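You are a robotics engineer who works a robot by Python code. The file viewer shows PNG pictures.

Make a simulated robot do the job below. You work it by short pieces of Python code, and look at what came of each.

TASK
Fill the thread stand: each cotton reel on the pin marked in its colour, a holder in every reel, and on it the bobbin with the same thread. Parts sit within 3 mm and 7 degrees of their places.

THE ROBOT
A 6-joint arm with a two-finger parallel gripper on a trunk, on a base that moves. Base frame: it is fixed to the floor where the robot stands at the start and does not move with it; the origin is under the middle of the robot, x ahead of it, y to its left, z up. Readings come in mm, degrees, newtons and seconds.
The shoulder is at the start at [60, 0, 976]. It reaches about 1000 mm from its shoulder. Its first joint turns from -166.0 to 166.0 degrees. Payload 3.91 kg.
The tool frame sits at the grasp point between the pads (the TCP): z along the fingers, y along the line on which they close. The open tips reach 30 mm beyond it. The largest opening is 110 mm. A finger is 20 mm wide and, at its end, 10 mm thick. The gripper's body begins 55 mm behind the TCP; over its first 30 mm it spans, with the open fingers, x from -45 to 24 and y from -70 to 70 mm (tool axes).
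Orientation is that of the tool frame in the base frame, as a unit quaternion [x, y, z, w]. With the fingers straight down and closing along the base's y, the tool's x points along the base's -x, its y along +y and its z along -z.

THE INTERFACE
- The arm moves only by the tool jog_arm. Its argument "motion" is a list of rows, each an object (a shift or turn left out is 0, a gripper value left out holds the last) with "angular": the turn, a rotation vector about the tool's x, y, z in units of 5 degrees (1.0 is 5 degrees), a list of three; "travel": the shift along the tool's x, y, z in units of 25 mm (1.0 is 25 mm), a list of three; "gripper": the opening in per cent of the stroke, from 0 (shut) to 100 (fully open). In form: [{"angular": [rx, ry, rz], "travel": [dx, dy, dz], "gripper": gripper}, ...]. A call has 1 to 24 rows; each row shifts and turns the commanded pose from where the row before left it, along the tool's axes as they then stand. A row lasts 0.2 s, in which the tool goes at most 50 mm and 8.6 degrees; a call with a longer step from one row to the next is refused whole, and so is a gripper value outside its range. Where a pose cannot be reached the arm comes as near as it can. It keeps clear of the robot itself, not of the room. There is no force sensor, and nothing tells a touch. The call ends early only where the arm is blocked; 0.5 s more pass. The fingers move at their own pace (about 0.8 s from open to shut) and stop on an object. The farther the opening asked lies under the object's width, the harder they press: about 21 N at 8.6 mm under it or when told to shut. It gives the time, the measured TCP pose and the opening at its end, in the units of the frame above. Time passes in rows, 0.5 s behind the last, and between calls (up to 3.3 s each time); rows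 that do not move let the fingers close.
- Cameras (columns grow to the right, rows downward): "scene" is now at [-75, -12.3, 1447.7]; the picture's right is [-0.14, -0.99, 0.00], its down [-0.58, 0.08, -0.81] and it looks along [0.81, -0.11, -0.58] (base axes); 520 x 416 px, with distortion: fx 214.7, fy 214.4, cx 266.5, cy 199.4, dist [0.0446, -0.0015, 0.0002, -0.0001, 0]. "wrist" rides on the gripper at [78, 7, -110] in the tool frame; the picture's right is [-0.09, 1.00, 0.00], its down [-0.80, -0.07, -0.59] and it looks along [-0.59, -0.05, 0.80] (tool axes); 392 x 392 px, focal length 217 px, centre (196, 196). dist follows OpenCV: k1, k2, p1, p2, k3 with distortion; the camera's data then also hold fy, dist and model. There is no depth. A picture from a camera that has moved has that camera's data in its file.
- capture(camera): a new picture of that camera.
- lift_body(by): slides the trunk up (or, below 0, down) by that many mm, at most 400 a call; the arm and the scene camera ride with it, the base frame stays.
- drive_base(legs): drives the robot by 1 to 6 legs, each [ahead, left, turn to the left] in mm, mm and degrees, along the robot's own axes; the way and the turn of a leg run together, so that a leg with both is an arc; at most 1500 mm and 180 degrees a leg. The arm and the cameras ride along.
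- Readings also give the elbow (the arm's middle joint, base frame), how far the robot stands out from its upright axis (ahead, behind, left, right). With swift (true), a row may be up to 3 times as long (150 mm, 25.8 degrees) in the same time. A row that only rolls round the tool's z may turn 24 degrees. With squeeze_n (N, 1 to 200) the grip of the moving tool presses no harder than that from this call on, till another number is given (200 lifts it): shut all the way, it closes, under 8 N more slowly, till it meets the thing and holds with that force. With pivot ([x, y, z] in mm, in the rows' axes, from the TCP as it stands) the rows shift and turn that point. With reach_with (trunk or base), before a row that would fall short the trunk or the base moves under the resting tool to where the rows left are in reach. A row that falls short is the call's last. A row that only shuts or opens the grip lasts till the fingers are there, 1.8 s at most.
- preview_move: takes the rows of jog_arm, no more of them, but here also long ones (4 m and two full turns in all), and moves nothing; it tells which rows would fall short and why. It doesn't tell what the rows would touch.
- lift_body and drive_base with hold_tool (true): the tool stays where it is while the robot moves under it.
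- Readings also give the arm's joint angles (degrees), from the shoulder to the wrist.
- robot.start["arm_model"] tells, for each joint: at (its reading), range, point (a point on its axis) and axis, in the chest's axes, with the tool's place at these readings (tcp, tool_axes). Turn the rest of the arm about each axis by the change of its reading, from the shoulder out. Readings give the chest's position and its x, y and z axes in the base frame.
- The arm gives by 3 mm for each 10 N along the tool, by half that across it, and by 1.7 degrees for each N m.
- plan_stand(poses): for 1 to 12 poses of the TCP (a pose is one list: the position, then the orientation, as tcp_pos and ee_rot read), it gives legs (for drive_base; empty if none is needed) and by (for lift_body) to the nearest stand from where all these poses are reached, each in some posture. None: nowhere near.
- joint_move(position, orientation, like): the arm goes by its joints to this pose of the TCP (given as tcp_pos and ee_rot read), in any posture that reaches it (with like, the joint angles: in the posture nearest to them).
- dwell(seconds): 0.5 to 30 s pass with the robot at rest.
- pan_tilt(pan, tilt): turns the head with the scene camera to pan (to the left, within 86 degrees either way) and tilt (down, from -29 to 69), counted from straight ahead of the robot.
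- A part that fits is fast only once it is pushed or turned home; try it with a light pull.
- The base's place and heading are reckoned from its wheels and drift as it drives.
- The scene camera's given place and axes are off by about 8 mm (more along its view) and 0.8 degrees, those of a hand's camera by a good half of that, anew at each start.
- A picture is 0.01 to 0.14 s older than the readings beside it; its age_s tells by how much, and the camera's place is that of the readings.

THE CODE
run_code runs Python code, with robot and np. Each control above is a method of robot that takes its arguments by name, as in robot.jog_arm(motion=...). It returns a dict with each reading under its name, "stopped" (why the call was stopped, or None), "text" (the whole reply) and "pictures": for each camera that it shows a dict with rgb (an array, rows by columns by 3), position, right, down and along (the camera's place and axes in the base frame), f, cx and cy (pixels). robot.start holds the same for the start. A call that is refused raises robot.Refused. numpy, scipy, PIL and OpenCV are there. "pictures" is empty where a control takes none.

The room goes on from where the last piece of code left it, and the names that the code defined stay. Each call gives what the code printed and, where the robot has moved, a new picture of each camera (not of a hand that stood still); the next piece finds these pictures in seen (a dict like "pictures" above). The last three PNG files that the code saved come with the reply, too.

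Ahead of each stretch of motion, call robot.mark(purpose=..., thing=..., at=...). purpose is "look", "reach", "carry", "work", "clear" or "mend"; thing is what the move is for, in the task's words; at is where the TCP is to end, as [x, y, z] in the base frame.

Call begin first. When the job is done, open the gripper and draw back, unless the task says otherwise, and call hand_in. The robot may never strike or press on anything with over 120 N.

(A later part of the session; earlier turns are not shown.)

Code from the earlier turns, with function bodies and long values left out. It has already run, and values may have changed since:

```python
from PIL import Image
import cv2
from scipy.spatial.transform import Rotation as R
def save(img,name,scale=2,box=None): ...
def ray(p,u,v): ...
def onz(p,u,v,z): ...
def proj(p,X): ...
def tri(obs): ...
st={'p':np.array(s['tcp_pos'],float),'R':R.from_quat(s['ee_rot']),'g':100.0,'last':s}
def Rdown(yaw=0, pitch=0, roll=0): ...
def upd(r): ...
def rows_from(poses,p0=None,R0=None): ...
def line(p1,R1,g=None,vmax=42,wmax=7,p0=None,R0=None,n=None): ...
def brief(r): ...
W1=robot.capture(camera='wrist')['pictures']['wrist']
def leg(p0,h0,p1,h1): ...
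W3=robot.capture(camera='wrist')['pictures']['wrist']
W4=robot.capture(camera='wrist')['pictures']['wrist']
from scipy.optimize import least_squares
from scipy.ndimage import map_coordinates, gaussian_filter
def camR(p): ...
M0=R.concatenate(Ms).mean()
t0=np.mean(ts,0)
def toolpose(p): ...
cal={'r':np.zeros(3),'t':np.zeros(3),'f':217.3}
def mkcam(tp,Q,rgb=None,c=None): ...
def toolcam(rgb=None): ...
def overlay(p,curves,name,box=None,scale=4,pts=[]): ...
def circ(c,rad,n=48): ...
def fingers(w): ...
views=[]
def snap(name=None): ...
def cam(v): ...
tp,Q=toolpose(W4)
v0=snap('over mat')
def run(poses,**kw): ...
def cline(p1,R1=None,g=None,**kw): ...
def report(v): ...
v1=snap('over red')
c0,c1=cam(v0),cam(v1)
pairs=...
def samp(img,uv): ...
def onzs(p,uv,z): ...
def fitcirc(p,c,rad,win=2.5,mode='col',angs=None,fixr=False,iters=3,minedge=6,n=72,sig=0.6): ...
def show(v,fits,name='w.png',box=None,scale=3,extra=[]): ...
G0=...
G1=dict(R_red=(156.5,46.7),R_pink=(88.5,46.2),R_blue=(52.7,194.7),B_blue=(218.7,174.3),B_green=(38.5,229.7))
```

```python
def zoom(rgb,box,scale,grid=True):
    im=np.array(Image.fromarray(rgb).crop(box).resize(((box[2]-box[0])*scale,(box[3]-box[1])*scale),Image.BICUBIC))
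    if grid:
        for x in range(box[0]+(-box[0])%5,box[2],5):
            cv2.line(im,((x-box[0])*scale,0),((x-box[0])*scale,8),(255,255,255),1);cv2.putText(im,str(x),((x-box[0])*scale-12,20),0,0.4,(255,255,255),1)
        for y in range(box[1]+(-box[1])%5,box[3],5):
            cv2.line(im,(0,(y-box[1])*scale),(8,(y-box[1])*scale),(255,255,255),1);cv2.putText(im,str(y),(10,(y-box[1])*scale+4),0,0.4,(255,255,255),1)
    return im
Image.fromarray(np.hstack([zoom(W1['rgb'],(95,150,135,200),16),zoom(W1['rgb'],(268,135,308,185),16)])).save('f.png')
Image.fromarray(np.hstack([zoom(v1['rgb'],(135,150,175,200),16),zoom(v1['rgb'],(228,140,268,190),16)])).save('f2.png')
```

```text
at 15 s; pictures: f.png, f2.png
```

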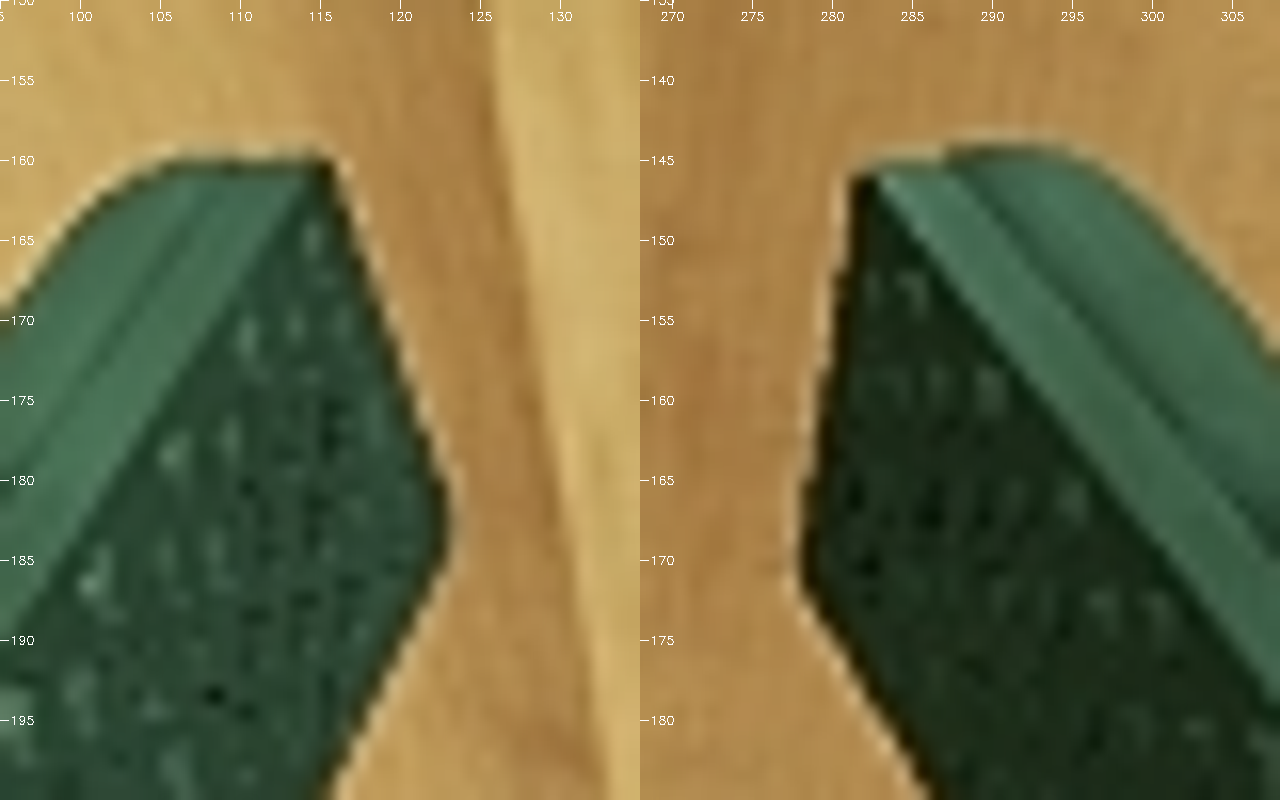

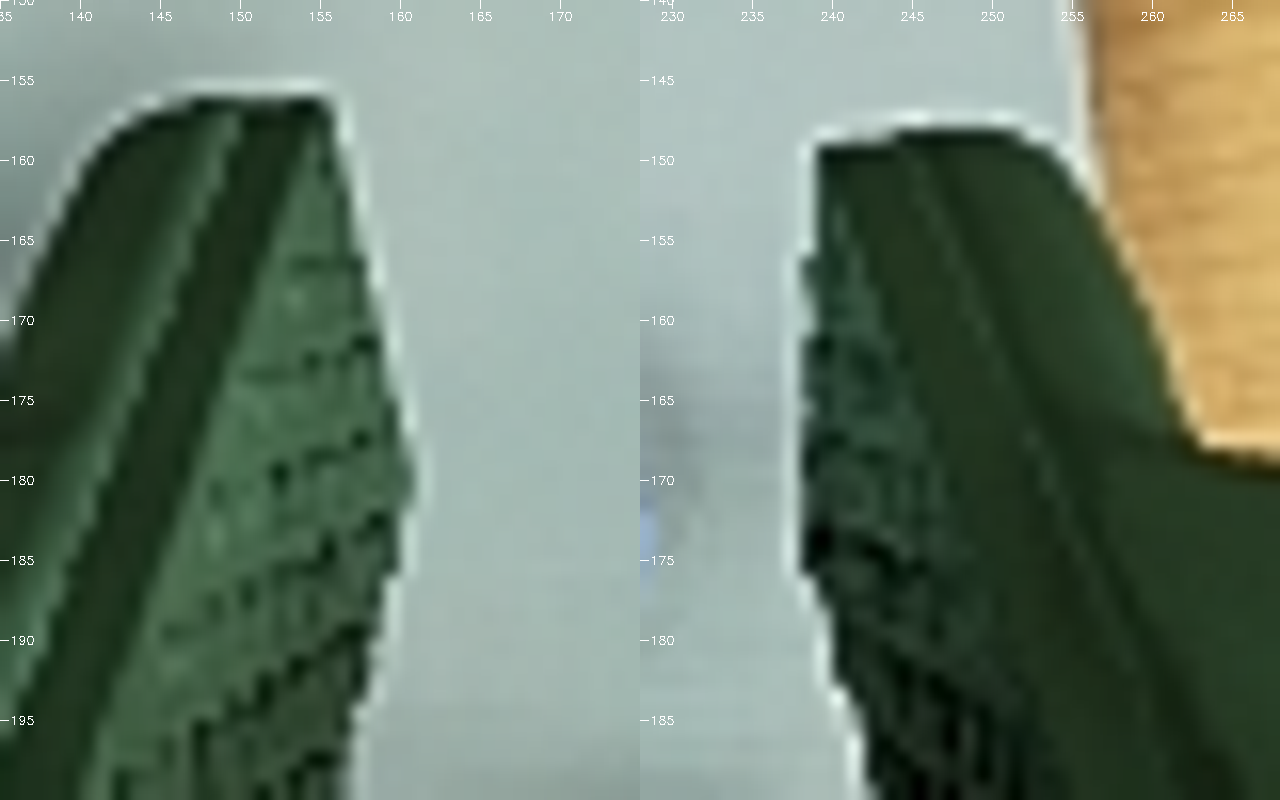

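```python
FOBS=[(110,-1,1,115.6,159.3),(110,-1,-1,123.6,183.8),(110,1,1,281.3,145.4),(110,1,-1,277.7,171.2),
      (55,-1,1,155.7,155.9),(55,-1,-1,160.8,180.5),(55,1,1,239.2,148.9),(55,1,-1,237.8,174.5)]
LM={}   # name -> dict(xy, cls)
ZC={'R':925.,'B':883.}
def LP(n): return np.array([*LM[n]['xy'],ZC[LM[n]['cls']]])
def addobs(v,n,uv,cls=None,sig=0.2):
    if n not in LM:
        cls=cls or n.split('_')[0]
        LM[n]=dict(xy=onz(cam(v),*uv,ZC[cls])[:2],cls=cls)
    v['obs'][n]=(np.array(uv,float),sig)
cal['fin']=np.array([10.,30.,0.5]);cal['dt0']=np.zeros(3)
from scipy.sparse import lil_matrix
def BA(verbose=True,vs=None):
    vs=[v for v in (vs or views) if v['obs']]
    names=[n for n in LM if any(n in v['obs'] for v in vs)];cls=sorted(set(LM[n]['cls'] for n in names))
    ni={n:i for i,n in enumerate(names)};ci={c:i for i,c in enumerate(cls)}
    o1=13;o2=o1+len(cls);o3=o2+2*len(names)
    x0=np.r_[np.degrees(cal['r']),cal['t'],cal['f'],cal['fin'],cal['dt0'],[ZC[c] for c in cls],np.ravel([LM[n]['xy'] for n in names]),
        np.ravel([np.r_[v.get('dp',np.zeros(3)),np.degrees(v.get('dQ',R.identity()).as_rotvec())] for v in vs])]
    VI=[];LI=[];CI=[];UV=[];SG=[]
    for k,v in enumerate(vs):
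        for n,(uv,sg) in v['obs'].items(): VI.append(k);LI.append(ni[n]);CI.append(ci[LM[n]['cls']]);UV.append(uv);SG.append(sg)
    VI,LI,CI,UV,SG=map(np.array,(VI,LI,CI,UV,SG))
    TP=np.array([v['tp'] for v in vs]);QQ=R.concatenate([v['Q'] for v in vs]);TC=np.array([v['tcp'] for v in vs]);FO=np.array(FOBS)
    def res(x,parts=False):
        Mc=M0*R.from_rotvec(np.radians(x[:3]));tc=t0+x[3:6];f=x[6]
        V=x[o3:].reshape(-1,6);Q=R.from_rotvec(np.radians(V[:,3:]))*QQ;T=TP+V[:,:3]
        X=np.c_[x[o2:o3].reshape(-1,2)[LI],x[o1:o2][CI]]
        Y=Mc.inv().apply(Q[VI].inv().apply(X-T[VI])-tc)
        e=(Y[:,:2]/Y[:,2:]*f+196-UV)
        Y=Mc.inv().apply(np.c_[FO[:,2]*x[7],FO[:,1]*(FO[:,0]/2+x[9]),0*FO[:,0]+x[8]]-tc)
        ef=Y[:,:2]/Y[:,2:]*f+196-FO[:,3:]
        ec=V[:,:3]-QQ.apply(x[10:13]);et=T-TC
        if parts: return e,ef,ec,et,V[:,3:]
        z=e/SG[:,None];z=np.sign(z)*np.sqrt(4*np.log1p(z*z/4))
        return np.r_[x[:3]/0.5,x[3:6]/5,(f-217.3)/0.1,(x[7]-10)/0.7,(x[8]-30)/0.5,(x[9]-0.3)/0.7,x[10:13]/0.7,ef.ravel()/0.35,z.ravel(),ec.ravel()/0.9,et.ravel()/0.7,V[:,3:].ravel()/0.07]
    m=len(res(x0));Sp=lil_matrix((m,len(x0)),dtype=int);Sp[:,:13]=1;b=13+2*len(FO)
    for j in range(len(VI)):
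        for rr in(b+2*j,b+2*j+1):
            Sp[rr,o1+CI[j]]=1;Sp[rr,o2+2*LI[j]:o2+2*LI[j]+2]=1;Sp[rr,o3+6*VI[j]:o3+6*VI[j]+6]=1
    b+=2*len(VI)
    for blk in range(3):
        for k in range(len(vs)): Sp[b+blk*3*len(vs)+3*k:b+blk*3*len(vs)+3*k+3,o3+6*k:o3+6*k+6]=1
    from scipy.optimize._numdiff import approx_derivative,group_columns
    Sp=Sp.tocsc();gr=group_columns(Sp)
    jac=lambda x:approx_derivative(res,x,method='3-point',abs_step=1e-4,sparsity=(Sp,gr)).toarray()
    x=x0.copy();lam=1e-6;c=(res(x)**2).sum()
    for it in range(40):
        J=jac(x);H=J.T@J;g=J.T@res(x)
        for _ in range(10):
            dx=-np.linalg.solve(H+lam*np.diag(np.diag(H))+1e-7*np.eye(len(x)),g);c2=(res(x+dx)**2).sum()
            if c2<=c: lam/=10;break
            lam=max(lam*10,1e-6)
        else: break
        x=x+dx;d=c-c2;c=c2
        if d<1e-3: break
    sd=np.sqrt(np.diag(np.linalg.inv(H+1e-7*np.eye(len(x)))))
    cal.update(r=np.radians(x[:3]),t=x[3:6],f=x[6],fin=x[7:10],dt0=x[10:13])
    for cc in cls: ZC[cc]=x[o1+ci[cc]]
    for n in names: LM[n]['xy']=x[o2+2*ni[n]:o2+2*ni[n]+2]
    for k,v in enumerate(vs): v['dp']=x[o3+6*k:o3+6*k+3];v['dQ']=R.from_rotvec(np.radians(x[o3+6*k+3:o3+6*k+6]))
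    e,ef,ec,et,er=res(x,True)
    if verbose:
        print('cal r',x[:3].round(2),sd[:3].round(2),'t',x[3:6].round(2),sd[3:6].round(2),'fin',x[7:10].round(2),'dt0',x[10:13].round(2))
        print('Z',{cc:(round(float(ZC[cc]),2),round(float(sd[o1+ci[cc]]),2)) for cc in cls})
        print('px rms',e.std().round(3),'n',len(e),'finger',ef.std().round(2),'camread',ec.std(0).round(2),'tcpread',et.std(0).round(2),'rot',er.std(0).round(3))
        for j in np.where(np.abs(e/SG[:,None]).max(1)>3)[0]: print('  outlier',vs[VI[j]]['id'],names[LI[j]],e[j].round(2))
        for v in vs[-3:]: print('  view',v['id'],'pose',vp(v).round(2),'-cmd',(vp(v)-v['cmd'][0]).round(2),'rot-cmd',np.degrees((vQ(v)*v['cmd'][1].inv()).as_rotvec()).round(2))
def vp(v): return v['tp']+v.get('dp',0)
def vQ(v): return v.get('dQ',R.identity())*v['Q']
def holefit(p,X,cls):
    rad={'R':3.4,'B':2.9}.get(cls[0],3.4)
    h=fitcirc(p,X,rad,mode='dark',win=2.2,n=40)
    if h is None or h['frac']<0.75 or abs(h['r']-rad)>0.6: return None
    return h
for v,G in((v0,G0),(v1,G1)):
    p=cam(v)
    for n,uv in G.items():
        h=holefit(p,onz(p,*uv,{'R':930,'B':888}[n[0]]),n[0])
        addobs(v,n,h['uv'])
BA()
for n in LM: print(n,LP(n).round(1))
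```

```text
cal r [-0.01 -0.33  0.08] [0.25 0.21 0.1 ] t [-6.9   0.52  6.99] [0.73 0.58 0.96] fin [ 9.78 29.93  0.32] dt0 [ 0.24 -0.56  0.13]
Z {'B': (877.95, 1.87), 'R': (921.04, 1.58)}
px rms 0.053 n 16 finger 0.21 camread [0.06 0.3  0.63] tcpread [0.6  0.27 0.82] rot [0.012 0.029 0.006]
  view 0 pose [ 972.98 -280.45 1130.04] -cmd [ 0.7  -0.52  0.4 ] rot-cmd [-0.02 -0.04  0.01]
  view 1 pose [ 860.98 -247.91  985.79] -cmd [-1.02  0.09  0.79] rot-cmd [-0.15 -0.06 -0.11]
R_red0 [ 872.4 -250.9  921. ]
R_pink [ 894.3 -338.9  921. ]
R_yellow [ 974.2 -349.   921. ]
R_blue [1008.4 -264.2  921. ]
R_green [1037.4 -117.3  921. ]
R_purple [1162.1 -365.3  921. ]
B_blue [ 863.2 -189.5  877.9]
B_green [1119.3 -218.2  877.9]
B_orange [1064.5 -347.2  877.9]
B_pink [1206.3 -107.8  877.9]
B_yellow [945.2   4.2 877.9]
R_red [ 855.2 -319.3  921. ]
at 15 s; pictures: none, as the robot has not moved
```

```python
def gone(n): LM[n]['gone']=True
gone('R_red0')
def visible(p,X,w,margin=6):
    u,vv=proj(p,X)[0]
    if np.dot(X-p['position'],p['along'])<20: return False
    if not(margin<u<392-margin and margin<vv<243-u*0.06-margin): return False
    return True
def autoobs(v,verbose=True,skip=()):
    p=cam(v);F=[]
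    for n in LM:
        if LM[n].get('gone') or n in skip: continue
        X=LP(n)
        if not visible(p,X,v['w']): continue
        h=FIT[n[0]](p,X,n)
        if h is None: 
            if verbose: print('  no fit',n,proj(p,X)[0].round())
            continue
        d=np.linalg.norm(h['uv']-proj(p,X)[0])
        if d>3.5:
            print('  far fit',n,round(d,1));continue
        v['obs'][n]=(h['uv'],h.get('sig',0.2));F.append(h)
    v['fits']=F
    return F
FIT={'R':lambda p,X,n:holefit(p,X,'R'),'B':lambda p,X,n:holefit(p,X,'B')}
def look(name,scale=3,ba=True,skip=()):
    v=snap(name)
    # start from a blend of the readings
    v['dp']=0.6*(v['tcp']-v['tp'])+0.4*v['Q'].apply(cal['dt0'])
    F=autoobs(v,skip=skip);print('view',v['id'],'obs',list(v['obs']))
    if ba and v['obs']: BA()
    show(v,F,'w.png',(0,0,392,260),scale)
    return v
X=LP('R_red')
robot.mark(purpose='reach',thing='red cotton reel',at=[X[0],X[1],916])
run(cline([X[0],X[1],968],Rdown(120),42))
v=look('pre red')
print(LP('R_red'),vQ(v).inv().apply(LP('R_red')-vp(v)))
```

```text
t 17.6 tcp [857.9, -321.4, 967.5] ypr [120.    -0.27  -0.24] w 46.6 stop None q [-16.0, 18.0, 0.0, 102.8, -0.1, 58.8, -26.2] chest [803.5, -753.6, 977.1]
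  no fit B_blue [148. 226.]
view 2 obs ['R_pink', 'R_yellow', 'R_red']
cal r [ 0.06 -0.33  0.08] [0.19 0.18 0.1 ] t [-6.92  0.5   6.68] [0.61 0.52 0.86] fin [ 9.79 29.93  0.39] dt0 [ 0.67 -1.04  0.09]
Z {'B': (877.99, 1.58), 'R': (921.22, 1.27)}
px rms 0.05 n 19 finger 0.22 camread [0.79 0.34 0.48] tcpread [0.62 0.36 0.72] rot [0.012 0.024 0.014]
  view 0 pose [ 973.08 -280.75 1130.08] -cmd [ 0.8  -0.82  0.44] rot-cmd [-0.02 -0.04  0.02]
  view 1 pose [ 860.83 -248.39  985.9 ] -cmd [-1.17 -0.39  0.9 ] rot-cmd [-0.16 -0.06 -0.11]
  view 2 pose [ 857.27 -320.87  967.31] -cmd [ 2.03 -1.53 -0.69] rot-cmd [0.36 0.   0.03]
[ 855.01848024 -320.00111576  921.21560826] [-1.63009731  1.65776073 46.09653963]
at 18 s; pictures: scene, wrist, w.png
```

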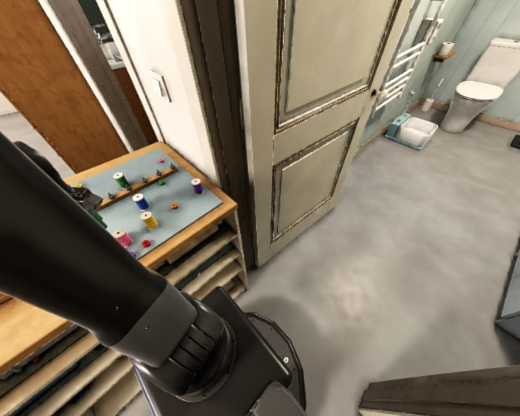

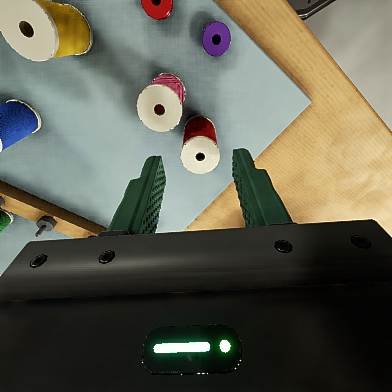

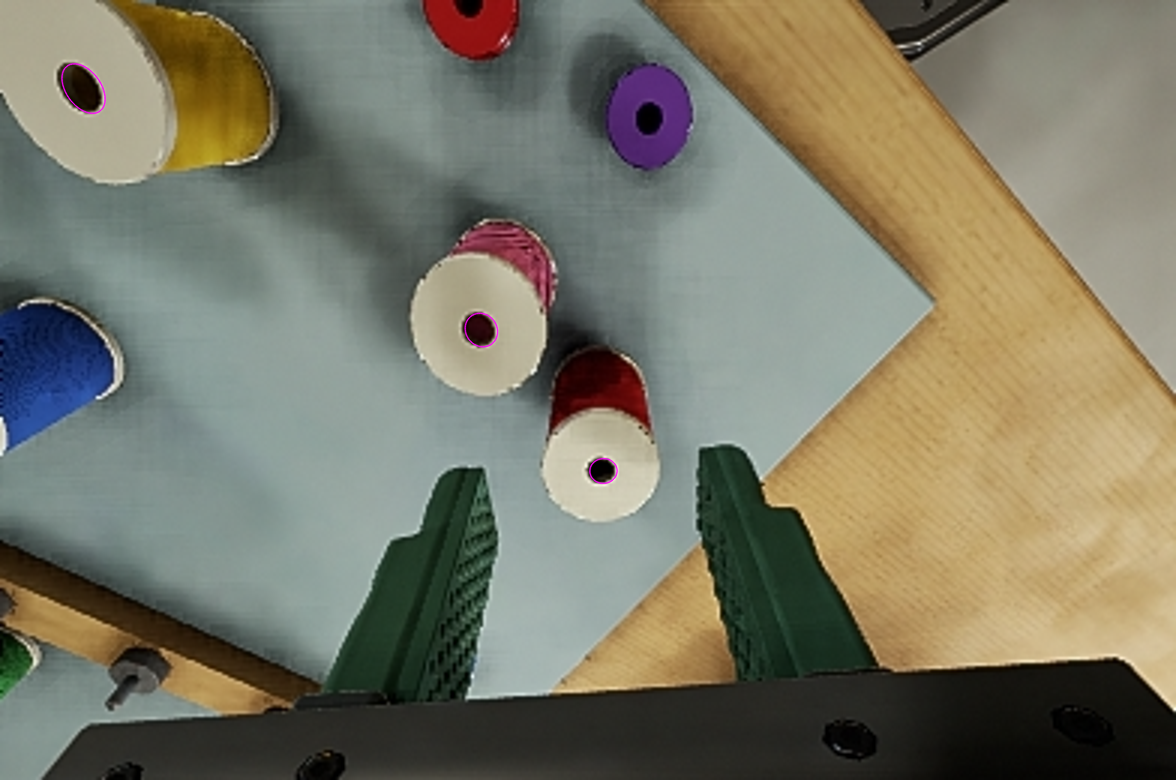

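```python
for n,uv in dict(B_purple=(216.5,39.5)).items():
    p=cam(v);h=holefit(p,onz(p,*uv,ZC['B']),'B');addobs(v,n,h['uv'])
LM['B_red']=dict(xy=onz(cam(v),156.5,1.5,ZC['B'])[:2],cls='B')
# cumulative command, for learning how the arm follows
cum={'p':st['cp'].copy(),'R':st['cR']};LOG=[]
def rebase(v): st['cp']=vp(v).copy();st['cR']=vQ(v)
def run(poses,**kw):
    rows=rows_from(poses,st['cp'],st['cR'])
    r=robot.jog_arm(motion=rows,**kw);upd(r)
    for row in rows:
        cum['p']=cum['p']+cum['R'].apply(np.array(row['travel'])*25);cum['R']=cum['R']*R.from_rotvec(np.radians(np.array(row['angular'])*5))
    st['cp']=np.array(poses[-1][0],float);st['cR']=poses[-1][1]
    LOG.append(dict(cum=(cum['p'].copy(),cum['R']),aim=(st['cp'].copy(),st['cR']),tcp=st['p'].copy(),Q=st['R'],q=r['joint angles'],t=r['time_s']))
    print('t',r['time_s'],'tcp',r['tcp_pos'],'-aim',(st['p']-st['cp']).round(1),np.degrees((st['R']*st['cR'].inv()).as_rotvec()).round(2),'-cum',(st['p']-cum['p']).round(1),np.degrees((st['R']*cum['R'].inv()).as_rotvec()).round(2),'w',r['width'],'stop',r['stopped'])
    extra=[l for l in r['text'].split('\n') if not any(l.startswith(k) for k in('time_s','tcp_pos','ee_rot','width','joint','elbow','trunk','robot x','stands','chest','head'))]
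    if extra: print(extra)
    return r
rebase(v)
X=LP('R_red')
P=cline([X[0],X[1],X[2]-5],Rdown(120),42,vmax=20)
P.append((P[-1][0],P[-1][1],0))
run(P)
gone('R_red')
v=look('grip red')
p=cam(v);h=holefit(p,X,'R');f=fitcirc(p,h['c'],15,mode='bright')
print(h['c'],h['r'],f['c'],f['r'],'in hand',vQ(v).inv().apply(h['c']-vp(v)))
overlay(p,[circ(f['c'],15),circ(f['c']-[0,0,55],15),circ(f['c']-[0,0,50],15)],'z.png',(140,110,260,240),8)
```

```text
t 20.2 tcp [856.5, -320.5, 918.9] -aim [ 1.5 -0.5  2.7] [-0.47 -0.13 -0.  ] -cum [ 3.5 -1.7  2. ] [-0.11 -0.12  0.03] w 28.7 stop None
view 3 obs ['R_pink', 'B_purple']
cal r [ 0.08 -0.33  0.07] [0.17 0.18 0.09] t [-6.99  0.51  6.7 ] [0.57 0.51 0.84] fin [ 9.79 29.93  0.38] dt0 [ 0.7  -1.44 -0.18]
Z {'B': (878.51, 1.46), 'R': (921.71, 1.17)}
px rms 0.052 n 22 finger 0.22 camread [0.75 0.53 0.5 ] tcpread [0.56 0.31 0.82] rot [0.013 0.018 0.012]
  view 1 pose [ 861.05 -248.55  986.13] -cmd [-0.95 -0.55  1.13] rot-cmd [-0.16 -0.07 -0.11]
  view 2 pose [ 857.42 -320.96  967.63] -cmd [ 2.19 -1.61 -0.37] rot-cmd [0.34 0.   0.03]
  view 3 pose [ 855.7  -320.59  918.01] -cmd [ 0.68 -0.59  1.8 ] rot-cmd [-0.58 -0.13 -0.03]
[ 855.01290129 -319.71641469  921.21560826] 3.574948024393949 [ 855.3268644  -319.88164813  921.21560826] 14.978084961955535 in hand [-1.07053683  0.16417853 -3.21504954]
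at 20 s; pictures: scene, wrist, w.png, z.png
```

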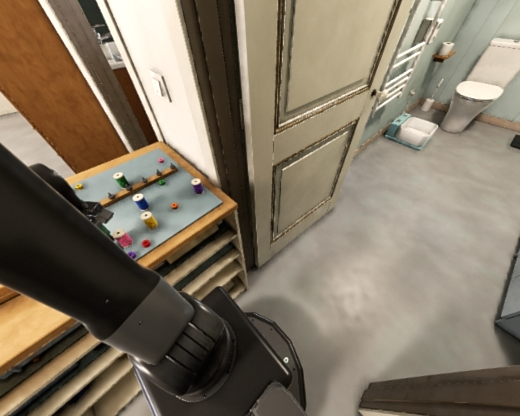

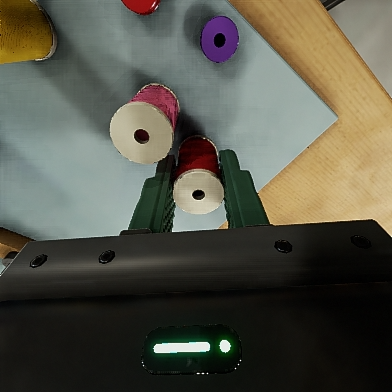

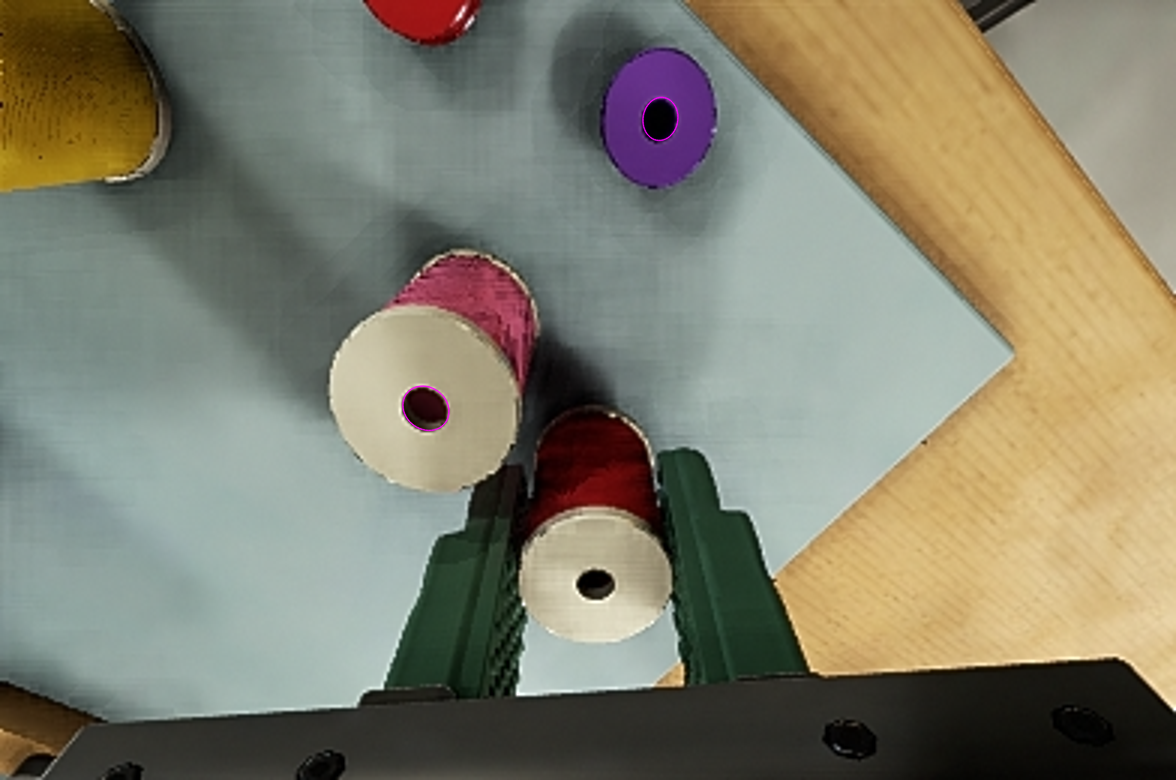

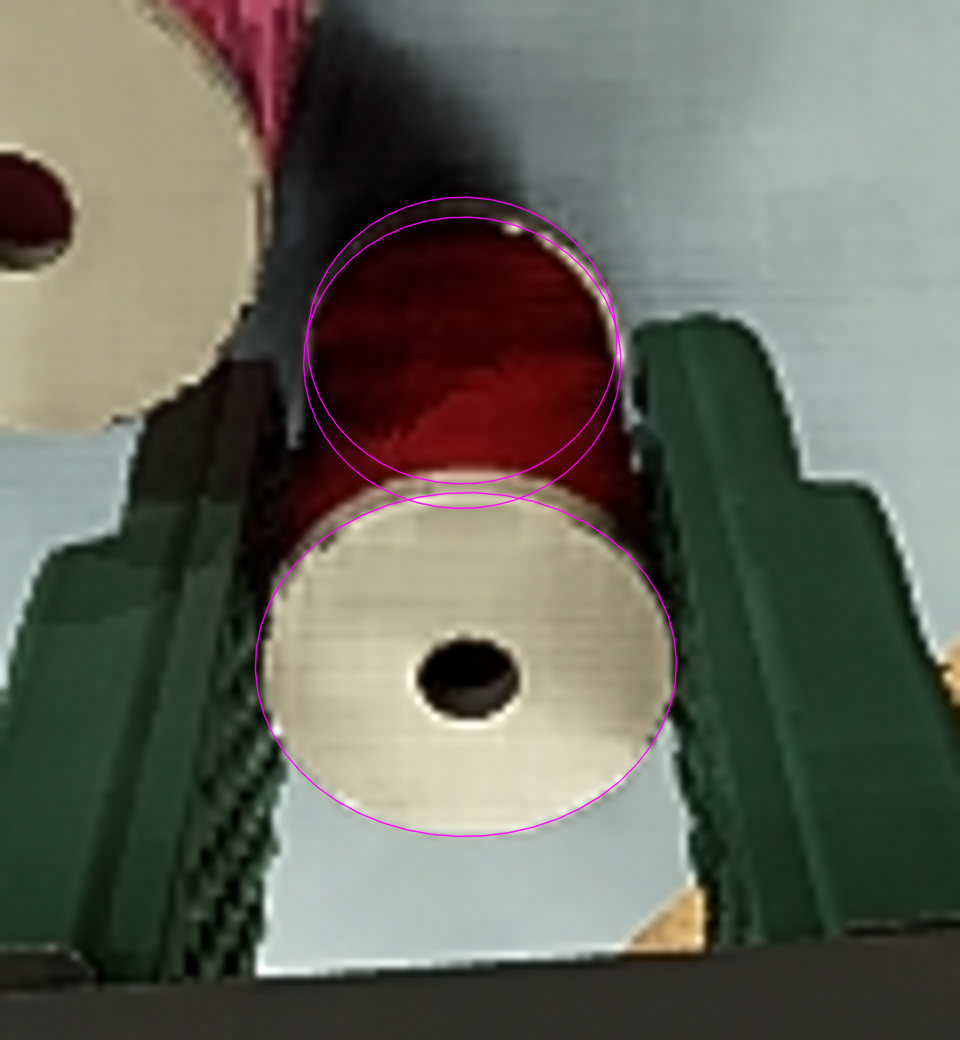

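```python
hand=dict(top=vQ(v).inv().apply(h['c']-vp(v)),axis=vQ(v).inv().apply([0,0,-1]))
def path(pts,R1=None,g=None,rad=40,vmax=44,wmax=7.5,v0=14,v1=10,acc=16,turn=(0.1,0.95),gat=None):
    """rounded polyline from the commanded pose; speeds in mm per row"""
    R0=st['cR'];R1=R0 if R1 is None else R1
    Pn=[st['cp'].copy()]+[np.array(p,float) for p in pts];D=[Pn[0]]
    for i in range(1,len(Pn)-1):
        a,b,c=Pn[i-1],Pn[i],Pn[i+1];la,lc=np.linalg.norm(b-a),np.linalg.norm(c-b)
        rr=rad[i-1] if np.ndim(rad) else rad
        ra=min(rr,la*(0.95 if i==1 else 0.5));rc=min(rr,lc*(0.95 if i==len(Pn)-2 else 0.5))
        A=b+(a-b)/la*ra;C=b+(c-b)/lc*rc
        D+=[(1-t)**2*A+2*t*(1-t)*b+t*t*C for t in np.linspace(0,1,20)]
    D.append(Pn[-1]);D=np.array(D);S=np.r_[0,np.cumsum(np.linalg.norm(np.diff(D,axis=0),axis=1))];L=S[-1]
    rv=(R0.inv()*R1).as_rotvec();A=np.degrees(np.linalg.norm(rv))
    ss=np.linspace(0,L,600);fr=np.clip((ss/L-turn[0])/(turn[1]-turn[0]),0,1)
    vv=np.minimum(vmax,np.minimum(np.sqrt(v0**2/4+2*acc*ss),np.sqrt(v1**2/4+2*acc*0.6*(L-ss))))
    if A>0.5:
        lim=wmax/A*L*(turn[1]-turn[0]);vv=np.where((fr>0)&(fr<1),np.minimum(vv,lim),vv)
    T=np.r_[0,np.cumsum(np.diff(ss)/(0.5*(vv[1:]+vv[:-1])))];n=int(np.ceil(T[-1]))
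    out=[]
    for k in range(1,n+1):
        s_=np.interp(T[-1]*k/n,T,ss);f_=np.interp(s_,ss,fr)
        gg=g if (gat is None or s_>=gat) else None
        out.append((np.array([np.interp(s_,S,D[:,j]) for j in range(3)]),R0*R.from_rotvec(rv*f_),gg))
    return out
c1=cam(v1);c0=cam(v0)
dot,e=tri([(c0,388,102),(c1,356.7,175.3)]);print(dot,e)
pb=onz(c1,366.5,152.5,dot[2]);print('pin base',pb,[onz(c1,388.5,166.5,z).round(1) for z in(905,910,915)])
print('step corners',onz(c1,362,131,911),onz(c1,368,27,911),onz(c1,352,27,863),onz(c1,314,181,863))
rebase(v)
P=path([[850,-314,1012],[pb[0],pb[1],1012]],Rdown(120),0,rad=55)
print(len(P),np.array([p[0] for p in P]).round())
```

```text
[ 726.01944057 -122.07153978  879.08886992] [array([ 0.5, -0. ]), array([-0.6, -0.1])]
pin base [ 714.80272454 -147.15381763  879.08886992] [array([ 710.6, -142.4,  905. ]), array([ 713.8, -147.1,  910. ]), array([ 717.1, -151.7,  915. ])]
step corners [ 734.90449769 -195.28639699  911.        ] [ 728.55092206 -268.58628431  911.        ] [ 713.18989106 -262.41475368  863.        ] [ 764.74346727 -121.24045204  863.        ]
10 [[ 855. -320.  932.]
 [ 853. -318.  959.]
 [ 844. -307.  995.]
 [ 821. -278. 1012.]
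 [ 795. -246. 1012.]
 [ 769. -214. 1012.]
 [ 748. -188. 1012.]
 [ 731. -168. 1012.]
 [ 720. -154. 1012.]
 [ 715. -147. 1012.]]
at 20 s; pictures: none, as the robot has not moved
```

```python
robot.mark(purpose='carry',thing='red cotton reel',at=[715,-147,931])
run(P)
v=look('over red pin',ba=False,scale=4)
```

```text
t 22.6 tcp [715.5, -146.0, 1011.6] -aim [ 0.7  1.2 -0.4] [-0.04  0.16 -0.16] -cum [ 3.2 -0.3 -0.3] [-0.27  0.03 -0.16] w 28.7 stop None
view 4 obs []
at 23 s; pictures: scene, wrist, w.png
```

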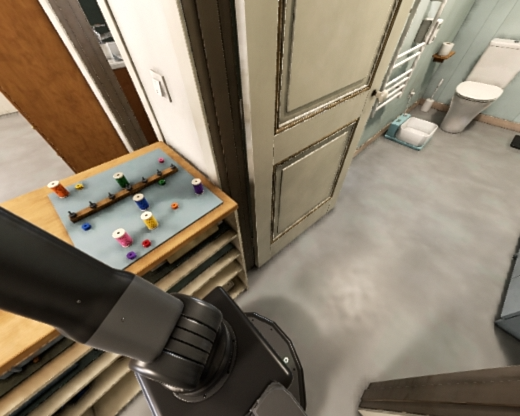

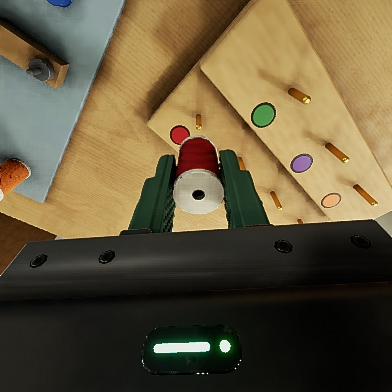

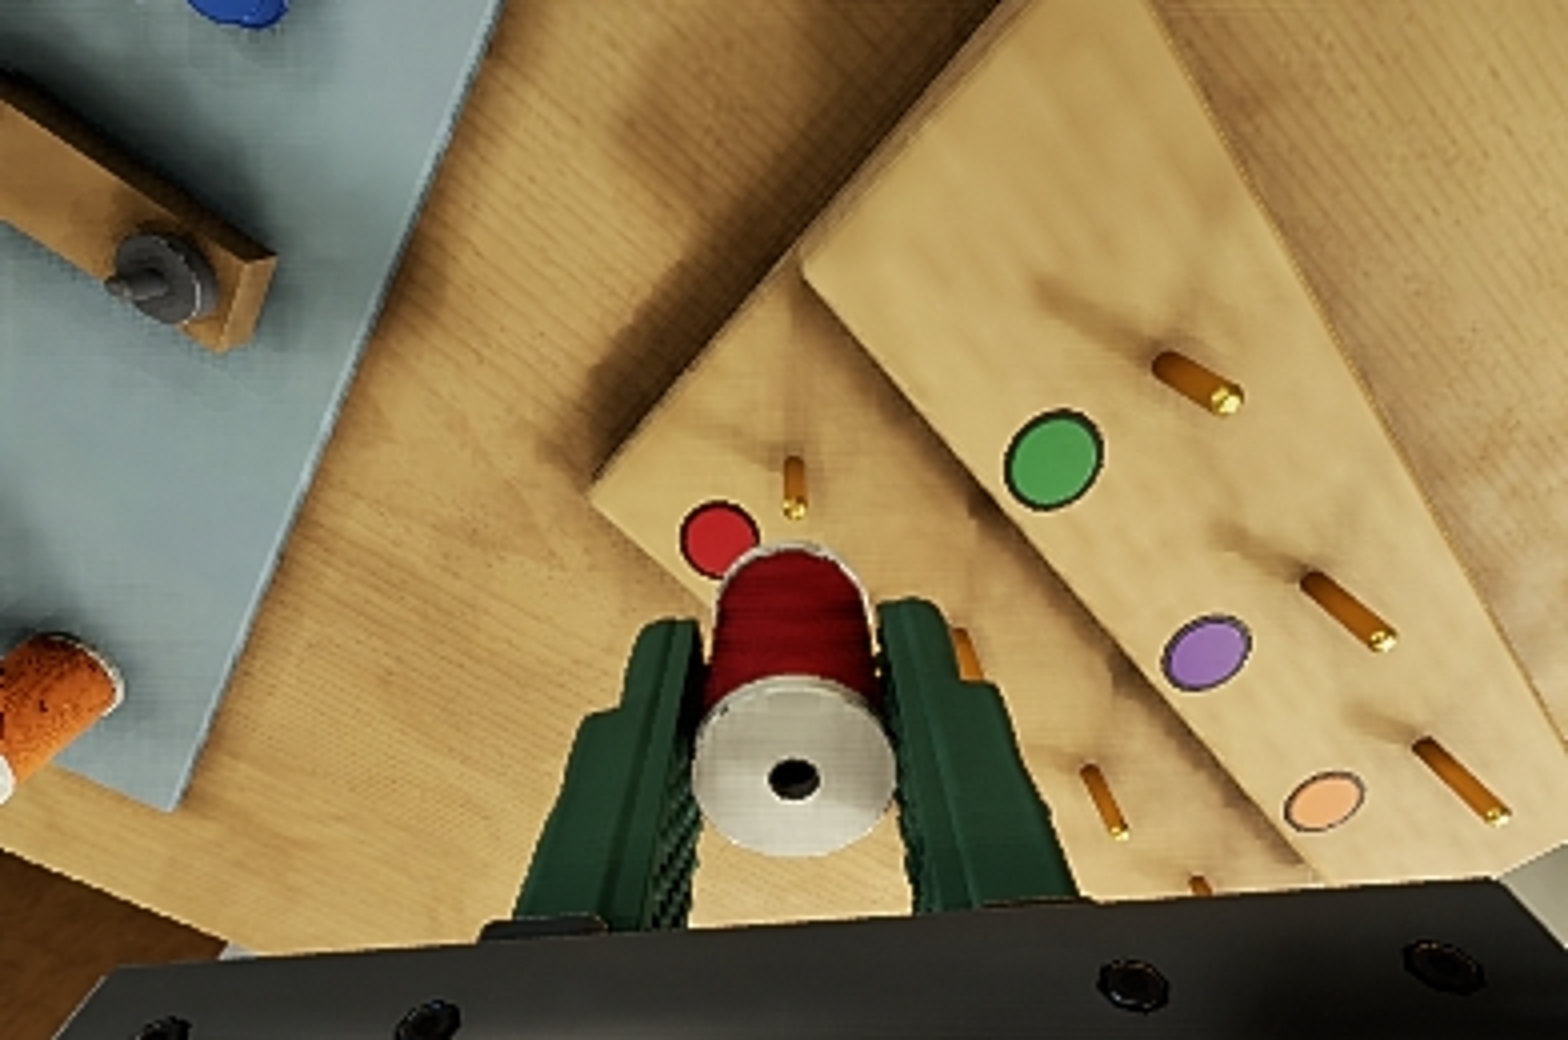

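```python
v4=v
Image.fromarray(np.hstack([zoom(v4['rgb'],(165,105,215,155),14),zoom(v4['rgb'],(320,130,385,210),14)[:700]])).save('z.png')
Image.fromarray(np.hstack([zoom(v1['rgb'],(345,140,392,190),14),zoom(v4['rgb'],(15,45,75,95),14)])).save('z2.png')
Image.fromarray(np.hstack([zoom(views[2]['rgb'],(25,205,70,245),16),zoom(v1['rgb'],(215,195,255,235),16)])).save('z3.png')
```

```text
at 23 s; pictures: z.png, z2.png, z3.png
```

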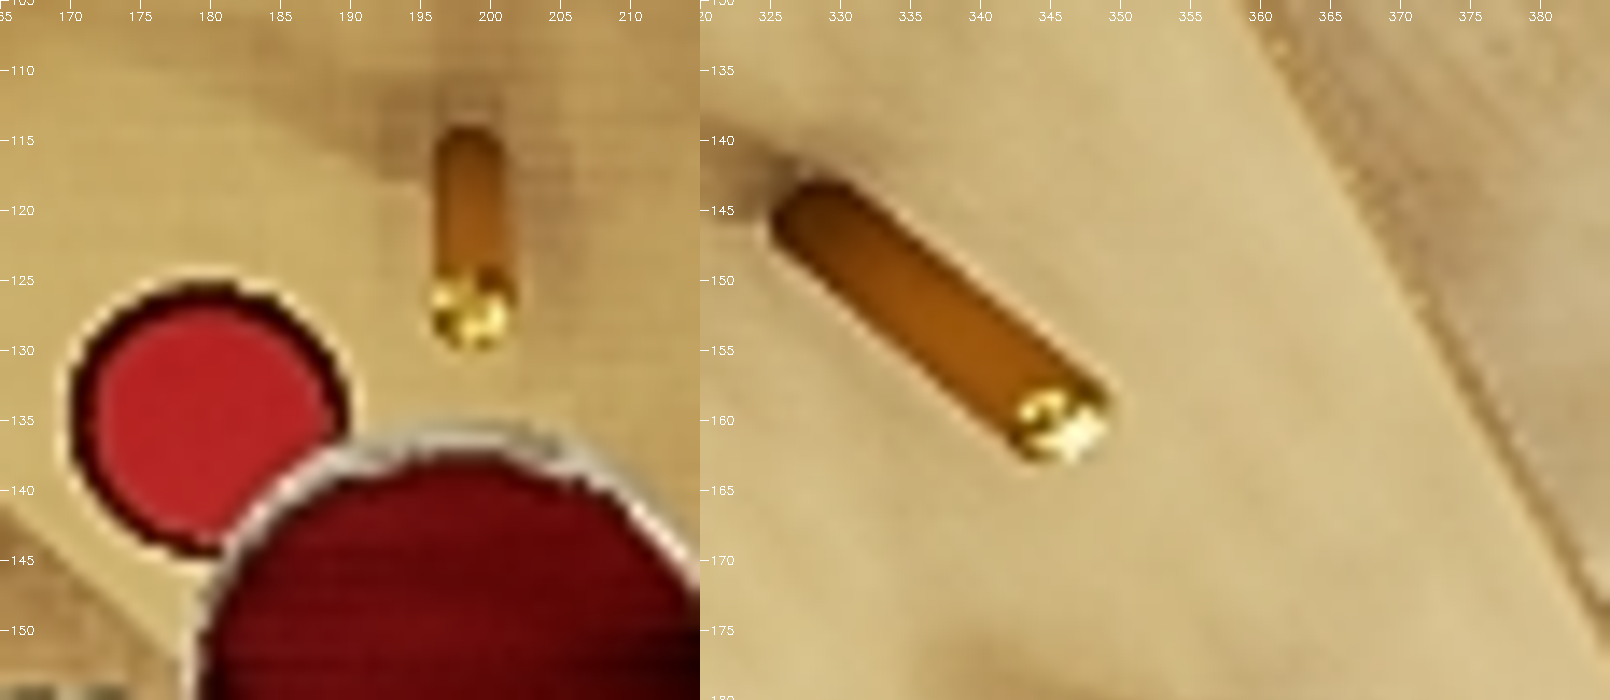

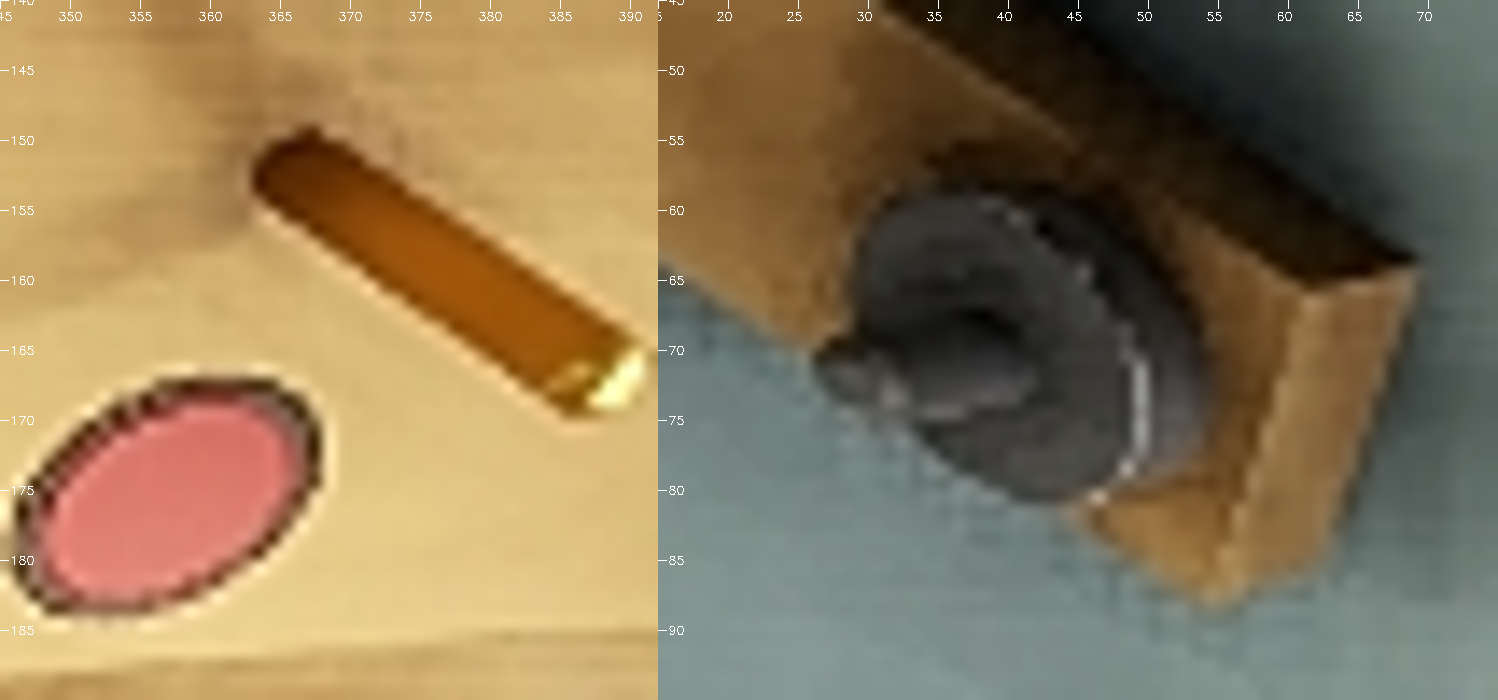

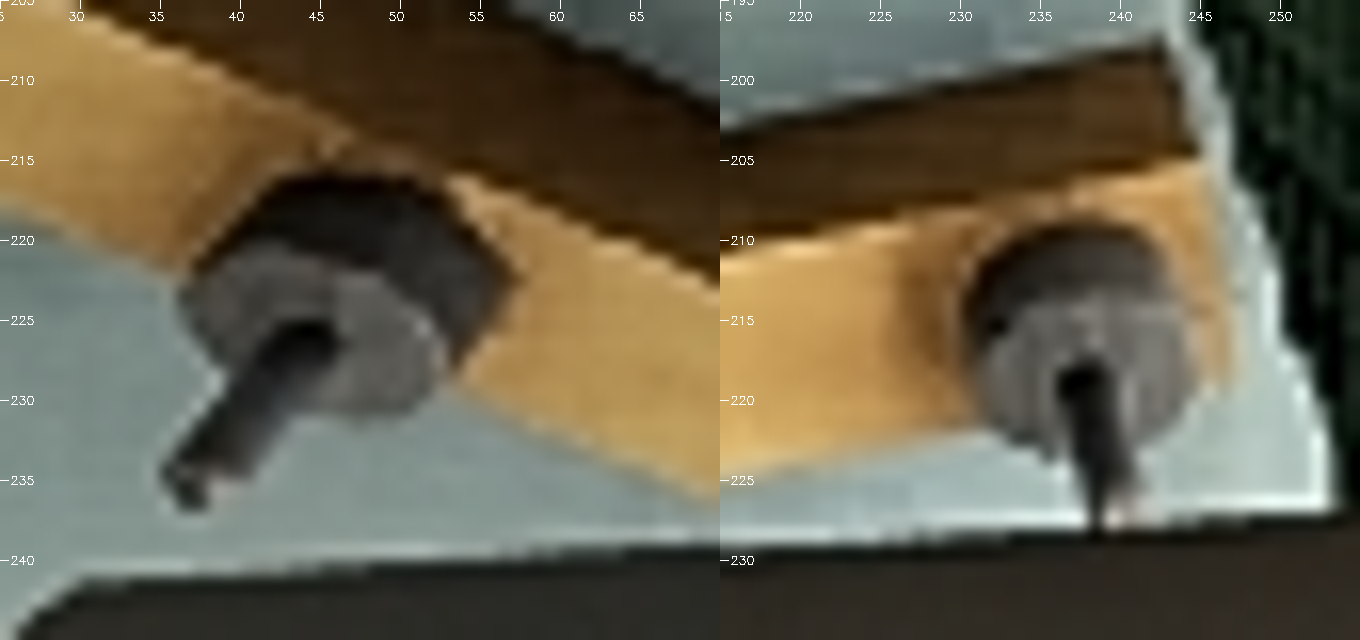

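```python
import inspect
from scipy.spatial import ConvexHull
from scipy.optimize._numdiff import approx_derivative,group_columns
def lname(k): return k.split('@')[0]
def lcls(k): return k.split('@')[1] if '@' in k else LM[k]['cls']
ZPRI={}  # (clsA,clsB):(difference,sigma)
def BA(verbose=True,vs=None,nshow=1):
    vs=[v for v in (vs or views) if v['obs']]
    keys=set(k for v in vs for k in v['obs'])
    names=sorted(set(lname(k) for k in keys));cls=sorted(set(lcls(k) for k in keys))
    ni={n:i for i,n in enumerate(names)};ci={c:i for i,c in enumerate(cls)}
    o1=13;o2=o1+len(cls);o3=o2+2*len(names)
    x0=np.r_[np.degrees(cal['r']),cal['t'],cal['f'],cal['fin'],cal['dt0'],[ZC[c] for c in cls],np.ravel([LM[n]['xy'] for n in names]),
        np.ravel([np.r_[v.get('dp',np.zeros(3)),np.degrees(v.get('dQ',R.identity()).as_rotvec())] for v in vs])]
    VI=[];LI=[];CI=[];UV=[];SG=[];KK=[]
    for k,v in enumerate(vs):
        for n,(uv,sg) in v['obs'].items(): VI.append(k);LI.append(ni[lname(n)]);CI.append(ci[lcls(n)]);UV.append(uv);SG.append(sg);KK.append(n)
    VI,LI,CI,UV,SG=map(np.array,(VI,LI,CI,UV,SG))
    TP=np.array([v['tp'] for v in vs]);QQ=R.concatenate([v['Q'] for v in vs]);TC=np.array([v['tcp'] for v in vs]);FO=np.array(FOBS)
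    lo=np.array([v.get('loose',False) for v in vs]);Wp=np.where(lo[:,None],[0.01,0.01,0.7],1.);Wr=np.where(lo[:,None],[0.7,0.7,0.01],1.)
    ZP=[(o1+ci[a],o1+ci[b],d,sg) for (a,b),(d,sg) in ZPRI.items() if a in ci and b in ci]
    def res(x,parts=False):
        Mc=M0*R.from_rotvec(np.radians(x[:3]));tc=t0+x[3:6];f=x[6]
        V=x[o3:].reshape(-1,6);Q=R.from_rotvec(np.radians(V[:,3:]))*QQ;T=TP+V[:,:3]
        X=np.c_[x[o2:o3].reshape(-1,2)[LI],x[o1:o2][CI]]
        Y=Mc.inv().apply(Q[VI].inv().apply(X-T[VI])-tc)
        e=(Y[:,:2]/Y[:,2:]*f+196-UV)
        Y=Mc.inv().apply(np.c_[FO[:,2]*x[7],FO[:,1]*(FO[:,0]/2+x[9]),0*FO[:,0]+x[8]]-tc)
        ef=Y[:,:2]/Y[:,2:]*f+196-FO[:,3:]
        ec=V[:,:3]-QQ.apply(x[10:13]);et=T-TC
        if parts: return e,ef,ec[~lo],et[~lo],V[~lo,3:]
        z=e/SG[:,None];z=np.sign(z)*np.sqrt(4*np.log1p(z*z/4))
        return np.r_[x[:3]/0.5,x[3:6]/5,(f-217.3)/0.1,(x[7]-10)/0.7,(x[8]-30)/0.5,(x[9]-0.3)/0.7,x[10:13]/0.9,ef.ravel()/0.35,z.ravel(),(ec*Wp).ravel()/0.8,(et*Wp).ravel()/0.7,(V[:,3:]*Wr).ravel()/0.06,[(x[a]-x[b]-d)/sg for a,b,d,sg in ZP]]
    m=len(res(x0));Sp=np.zeros((m,len(x0)),bool);Sp[:,:13]=1;b=13+2*len(FO)
    for j in range(len(VI)):
        rr=slice(b+2*j,b+2*j+2);Sp[rr,o1+CI[j]]=1;Sp[rr,o2+2*LI[j]:o2+2*LI[j]+2]=1;Sp[rr,o3+6*VI[j]:o3+6*VI[j]+6]=1
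    b+=2*len(VI)
    for blk in range(3):
        for k in range(len(vs)): Sp[b+blk*3*len(vs)+3*k:b+blk*3*len(vs)+3*k+3,o3+6*k:o3+6*k+6]=1
    for j,(a,bb,_,_) in enumerate(ZP): Sp[m-len(ZP)+j,[a,bb]]=1
    from scipy.sparse import csc_matrix
    Sp=csc_matrix(Sp.astype(int));gr=group_columns(Sp)
    jac=lambda x:approx_derivative(res,x,method='3-point',abs_step=1e-4,sparsity=(Sp,gr))
    x=x0.copy();lam=1e-7;c=(res(x)**2).sum()
    for it in range(60):
        J=jac(x);H=(J.T@J).toarray();g=J.T@res(x)
        for _ in range(10):
            dx=-np.linalg.solve(H+lam*np.diag(np.diag(H))+1e-7*np.eye(len(x)),g);c2=(res(x+dx)**2).sum()
            if c2<=c: lam/=10;break
            lam=max(lam*10,1e-6)
        else: break
        x=x+dx;d=c-c2;c=c2
        if d<3e-3: break
    Cv=np.linalg.inv(H+1e-7*np.eye(len(x)));sd=np.sqrt(np.diag(Cv))
    cal.update(r=np.radians(x[:3]),t=x[3:6],f=x[6],fin=x[7:10],dt0=x[10:13])
    for cc in cls: ZC[cc]=x[o1+ci[cc]]
    for n in names: LM[n]['xy']=x[o2+2*ni[n]:o2+2*ni[n]+2]
    for k,v in enumerate(vs): v['dp']=x[o3+6*k:o3+6*k+3];v['dQ']=R.from_rotvec(np.radians(x[o3+6*k+3:o3+6*k+6]))
    e,ef,ec,et,er=res(x,True)
    if verbose:
        if verbose>1:
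            print('cal r',x[:3].round(2),sd[:3].round(2),'t',x[3:6].round(2),sd[3:6].round(2),'fin',x[7:10].round(2),'dt0',x[10:13].round(2))
            print('Z',{cc:(round(float(ZC[cc]),2),round(float(sd[o1+ci[cc]]),2)) for cc in cls})
            print('px rms',e.std().round(3),'n',len(e),'finger',ef.std().round(2),'camread',ec.std(0).round(2),'tcpread',et.std(0).round(2),'rot',er.std(0).round(3))
        for j in np.where(np.abs(e/SG[:,None]).max(1)>3)[0]:
            if verbose>1 or VI[j]==len(vs)-1: print('  outlier',vs[VI[j]]['id'],KK[j],e[j].round(2))
        for v in [v for v in vs if not v.get('loose')][-nshow:]: print('  view',v['id'],'pose',vp(v).round(2),'-aim',(vp(v)-v['cmd'][0]).round(2),'rot-aim',np.degrees((vQ(v)*v['cmd'][1].inv()).as_rotvec()).round(2),'-tcp',(vp(v)-v['tcp']).round(1))
def dotfit(p,X,n=None,win=3.0,mask=None):
    # the dark ring round a mark: search for the darkest place along the normal
    img=gaussian_filter(p['rgb'].astype(float).max(2,keepdims=True)*0.5+p['rgb'].astype(float).mean(2,keepdims=True)*0.5,(0.5,0.5,0))
    c=np.array(X,float);rad=11.0;N=60;a=np.linspace(0,2*np.pi,N,endpoint=False);e=np.c_[np.cos(a),np.sin(a),0*a]
    for it in range(3):
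        uv=proj(p,c+rad*e);nn=proj(p,c+(rad+.1)*e)-uv;nn/=np.linalg.norm(nn,axis=1)[:,None]
        w=win if it==0 else 1.3;ss=np.arange(-w,w+1e-6,0.1);pp=uv[:,None]+ss[None,:,None]*nn[:,None]
        g=(samp(img,pp+0.4*nn[:,None])-samp(img,pp-0.4*nn[:,None]))[...,0]
        k=g.argmax(1);ok=(k>0)&(k<len(ss)-1)&(g.max(1)>12)&(uv.min(1)>3)&(uv.max(1)<389)
        if ok.sum()<20: return None
        E=(uv+ss[k][:,None]*nn)[ok];Xs=onzs(p,E,c[2])[:,:2];mpp=np.dot(c-p['position'],p['along'])/p['f']
        f=lambda x:np.r_[(np.linalg.norm(Xs-x[:2],axis=1)-x[2])/mpp,(x[2]-DOTR)/0.5]
        o=least_squares(f,[c[0],c[1],rad],loss='cauchy',f_scale=0.25);c[:2]=o.x[:2];rad=o.x[2]
    res=f(o.x)[:-1];inl=np.abs(res)<0.45
    return dict(c=c,r=rad,uv=proj(p,c)[0],frac=inl.sum()/N,rms=res[inl].std(),sig=0.15 if inl.sum()/N>0.9 else 0.3)
DOTR=11.0
def mkview(p,tcp,name):
    tp,Q=toolpose(p)
    return dict(raw=p,rgb=p['rgb'],tp=tp,Q=Q,w=110,tcp=np.array(tcp),name=name,obs={},id=name,cmd=(tp,Q),loose=True)
vA=mkview(W1,[499.2,-65.9,1131.4],'A');vB=mkview(W3,[436.8,-286.9,1129.9],'B')
ZC.update(DL=880.,DU=910.)
LOW=['red','yellow','blue','pink'];UP=['green','purple','orange']
GD={'4':(v4,dict(red=(180,135),green=(263.5,115),purple=(301.7,163.3),orange=(331,200.3))),'1':(v1,dict(red=(357,175.3))),
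 'A':(vA,dict(pink=(211.5,111.7),blue=(208,153),yellow=(205,186),red=(202.7,213),orange=(160.5,138),purple=(162.5,177),green=(164,208))),
 'B':(vB,dict(green=(121.7,209),purple=(157,204.5),orange=(193,200.3),red=(122.5,228.5),yellow=(152.5,225.2),blue=(183.5,221.5),pink=(215,218)))}
DF={}
for k,(v,G) in GD.items():
    p=cam(v)
    for n,uv in G.items():
        f=dotfit(p,onz(p,*uv,ZC['DL' if n in LOW else 'DU']));DF[k,n]=f
        print(k,n,f['c'].round(1),round(f['r'],2),round(f['frac'],2),round(f['rms'],2))
```

```text
4 red [ 725.5 -122.4  880. ] 11.3 0.8 0.12
4 green [ 665.6 -183.3  910. ] 11.31 1.0 0.14
4 purple [ 600.2 -158.9  910. ] 11.43 0.98 0.15
4 orange [ 534.8 -134.6  910. ] 11.48 0.98 0.16
1 red [ 726.  -121.8  880. ] 11.49 0.98 0.16
A pink [529.4 -52.4 880. ] 11.52 1.0 0.13
A blue [595. -78. 880.] 11.42 1.0 0.13
A yellow [ 660.6 -103.7  880. ] 12.08 1.0 0.14
A red [ 726.1 -129.3  880. ] 11.57 1.0 0.11
A orange [ 533.7 -138.3  910. ] 11.61 1.0 0.14
A purple [ 599.5 -163.9  910. ] 11.49 1.0 0.14
A green [ 665.1 -189.7  910. ] 11.66 1.0 0.15
B green [ 660.1 -182.3  910. ] 11.51 0.98 0.16
B purple [ 593.4 -158.8  910. ] 11.37 1.0 0.17
B orange [ 527.5 -134.9  910. ] 11.82 0.92 0.14
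B red [ 719.9 -120.8  880. ] 11.5 1.0 0.14
B yellow [653.4 -96.7 880. ] 12.3 0.88 0.18
B blue [587.4 -73.3 880. ] 11.36 0.92 0.12
B pink [521.  -49.2 880. ] 11.95 0.93 0.16
at 23 s; pictures: none, as the robot has not moved
```

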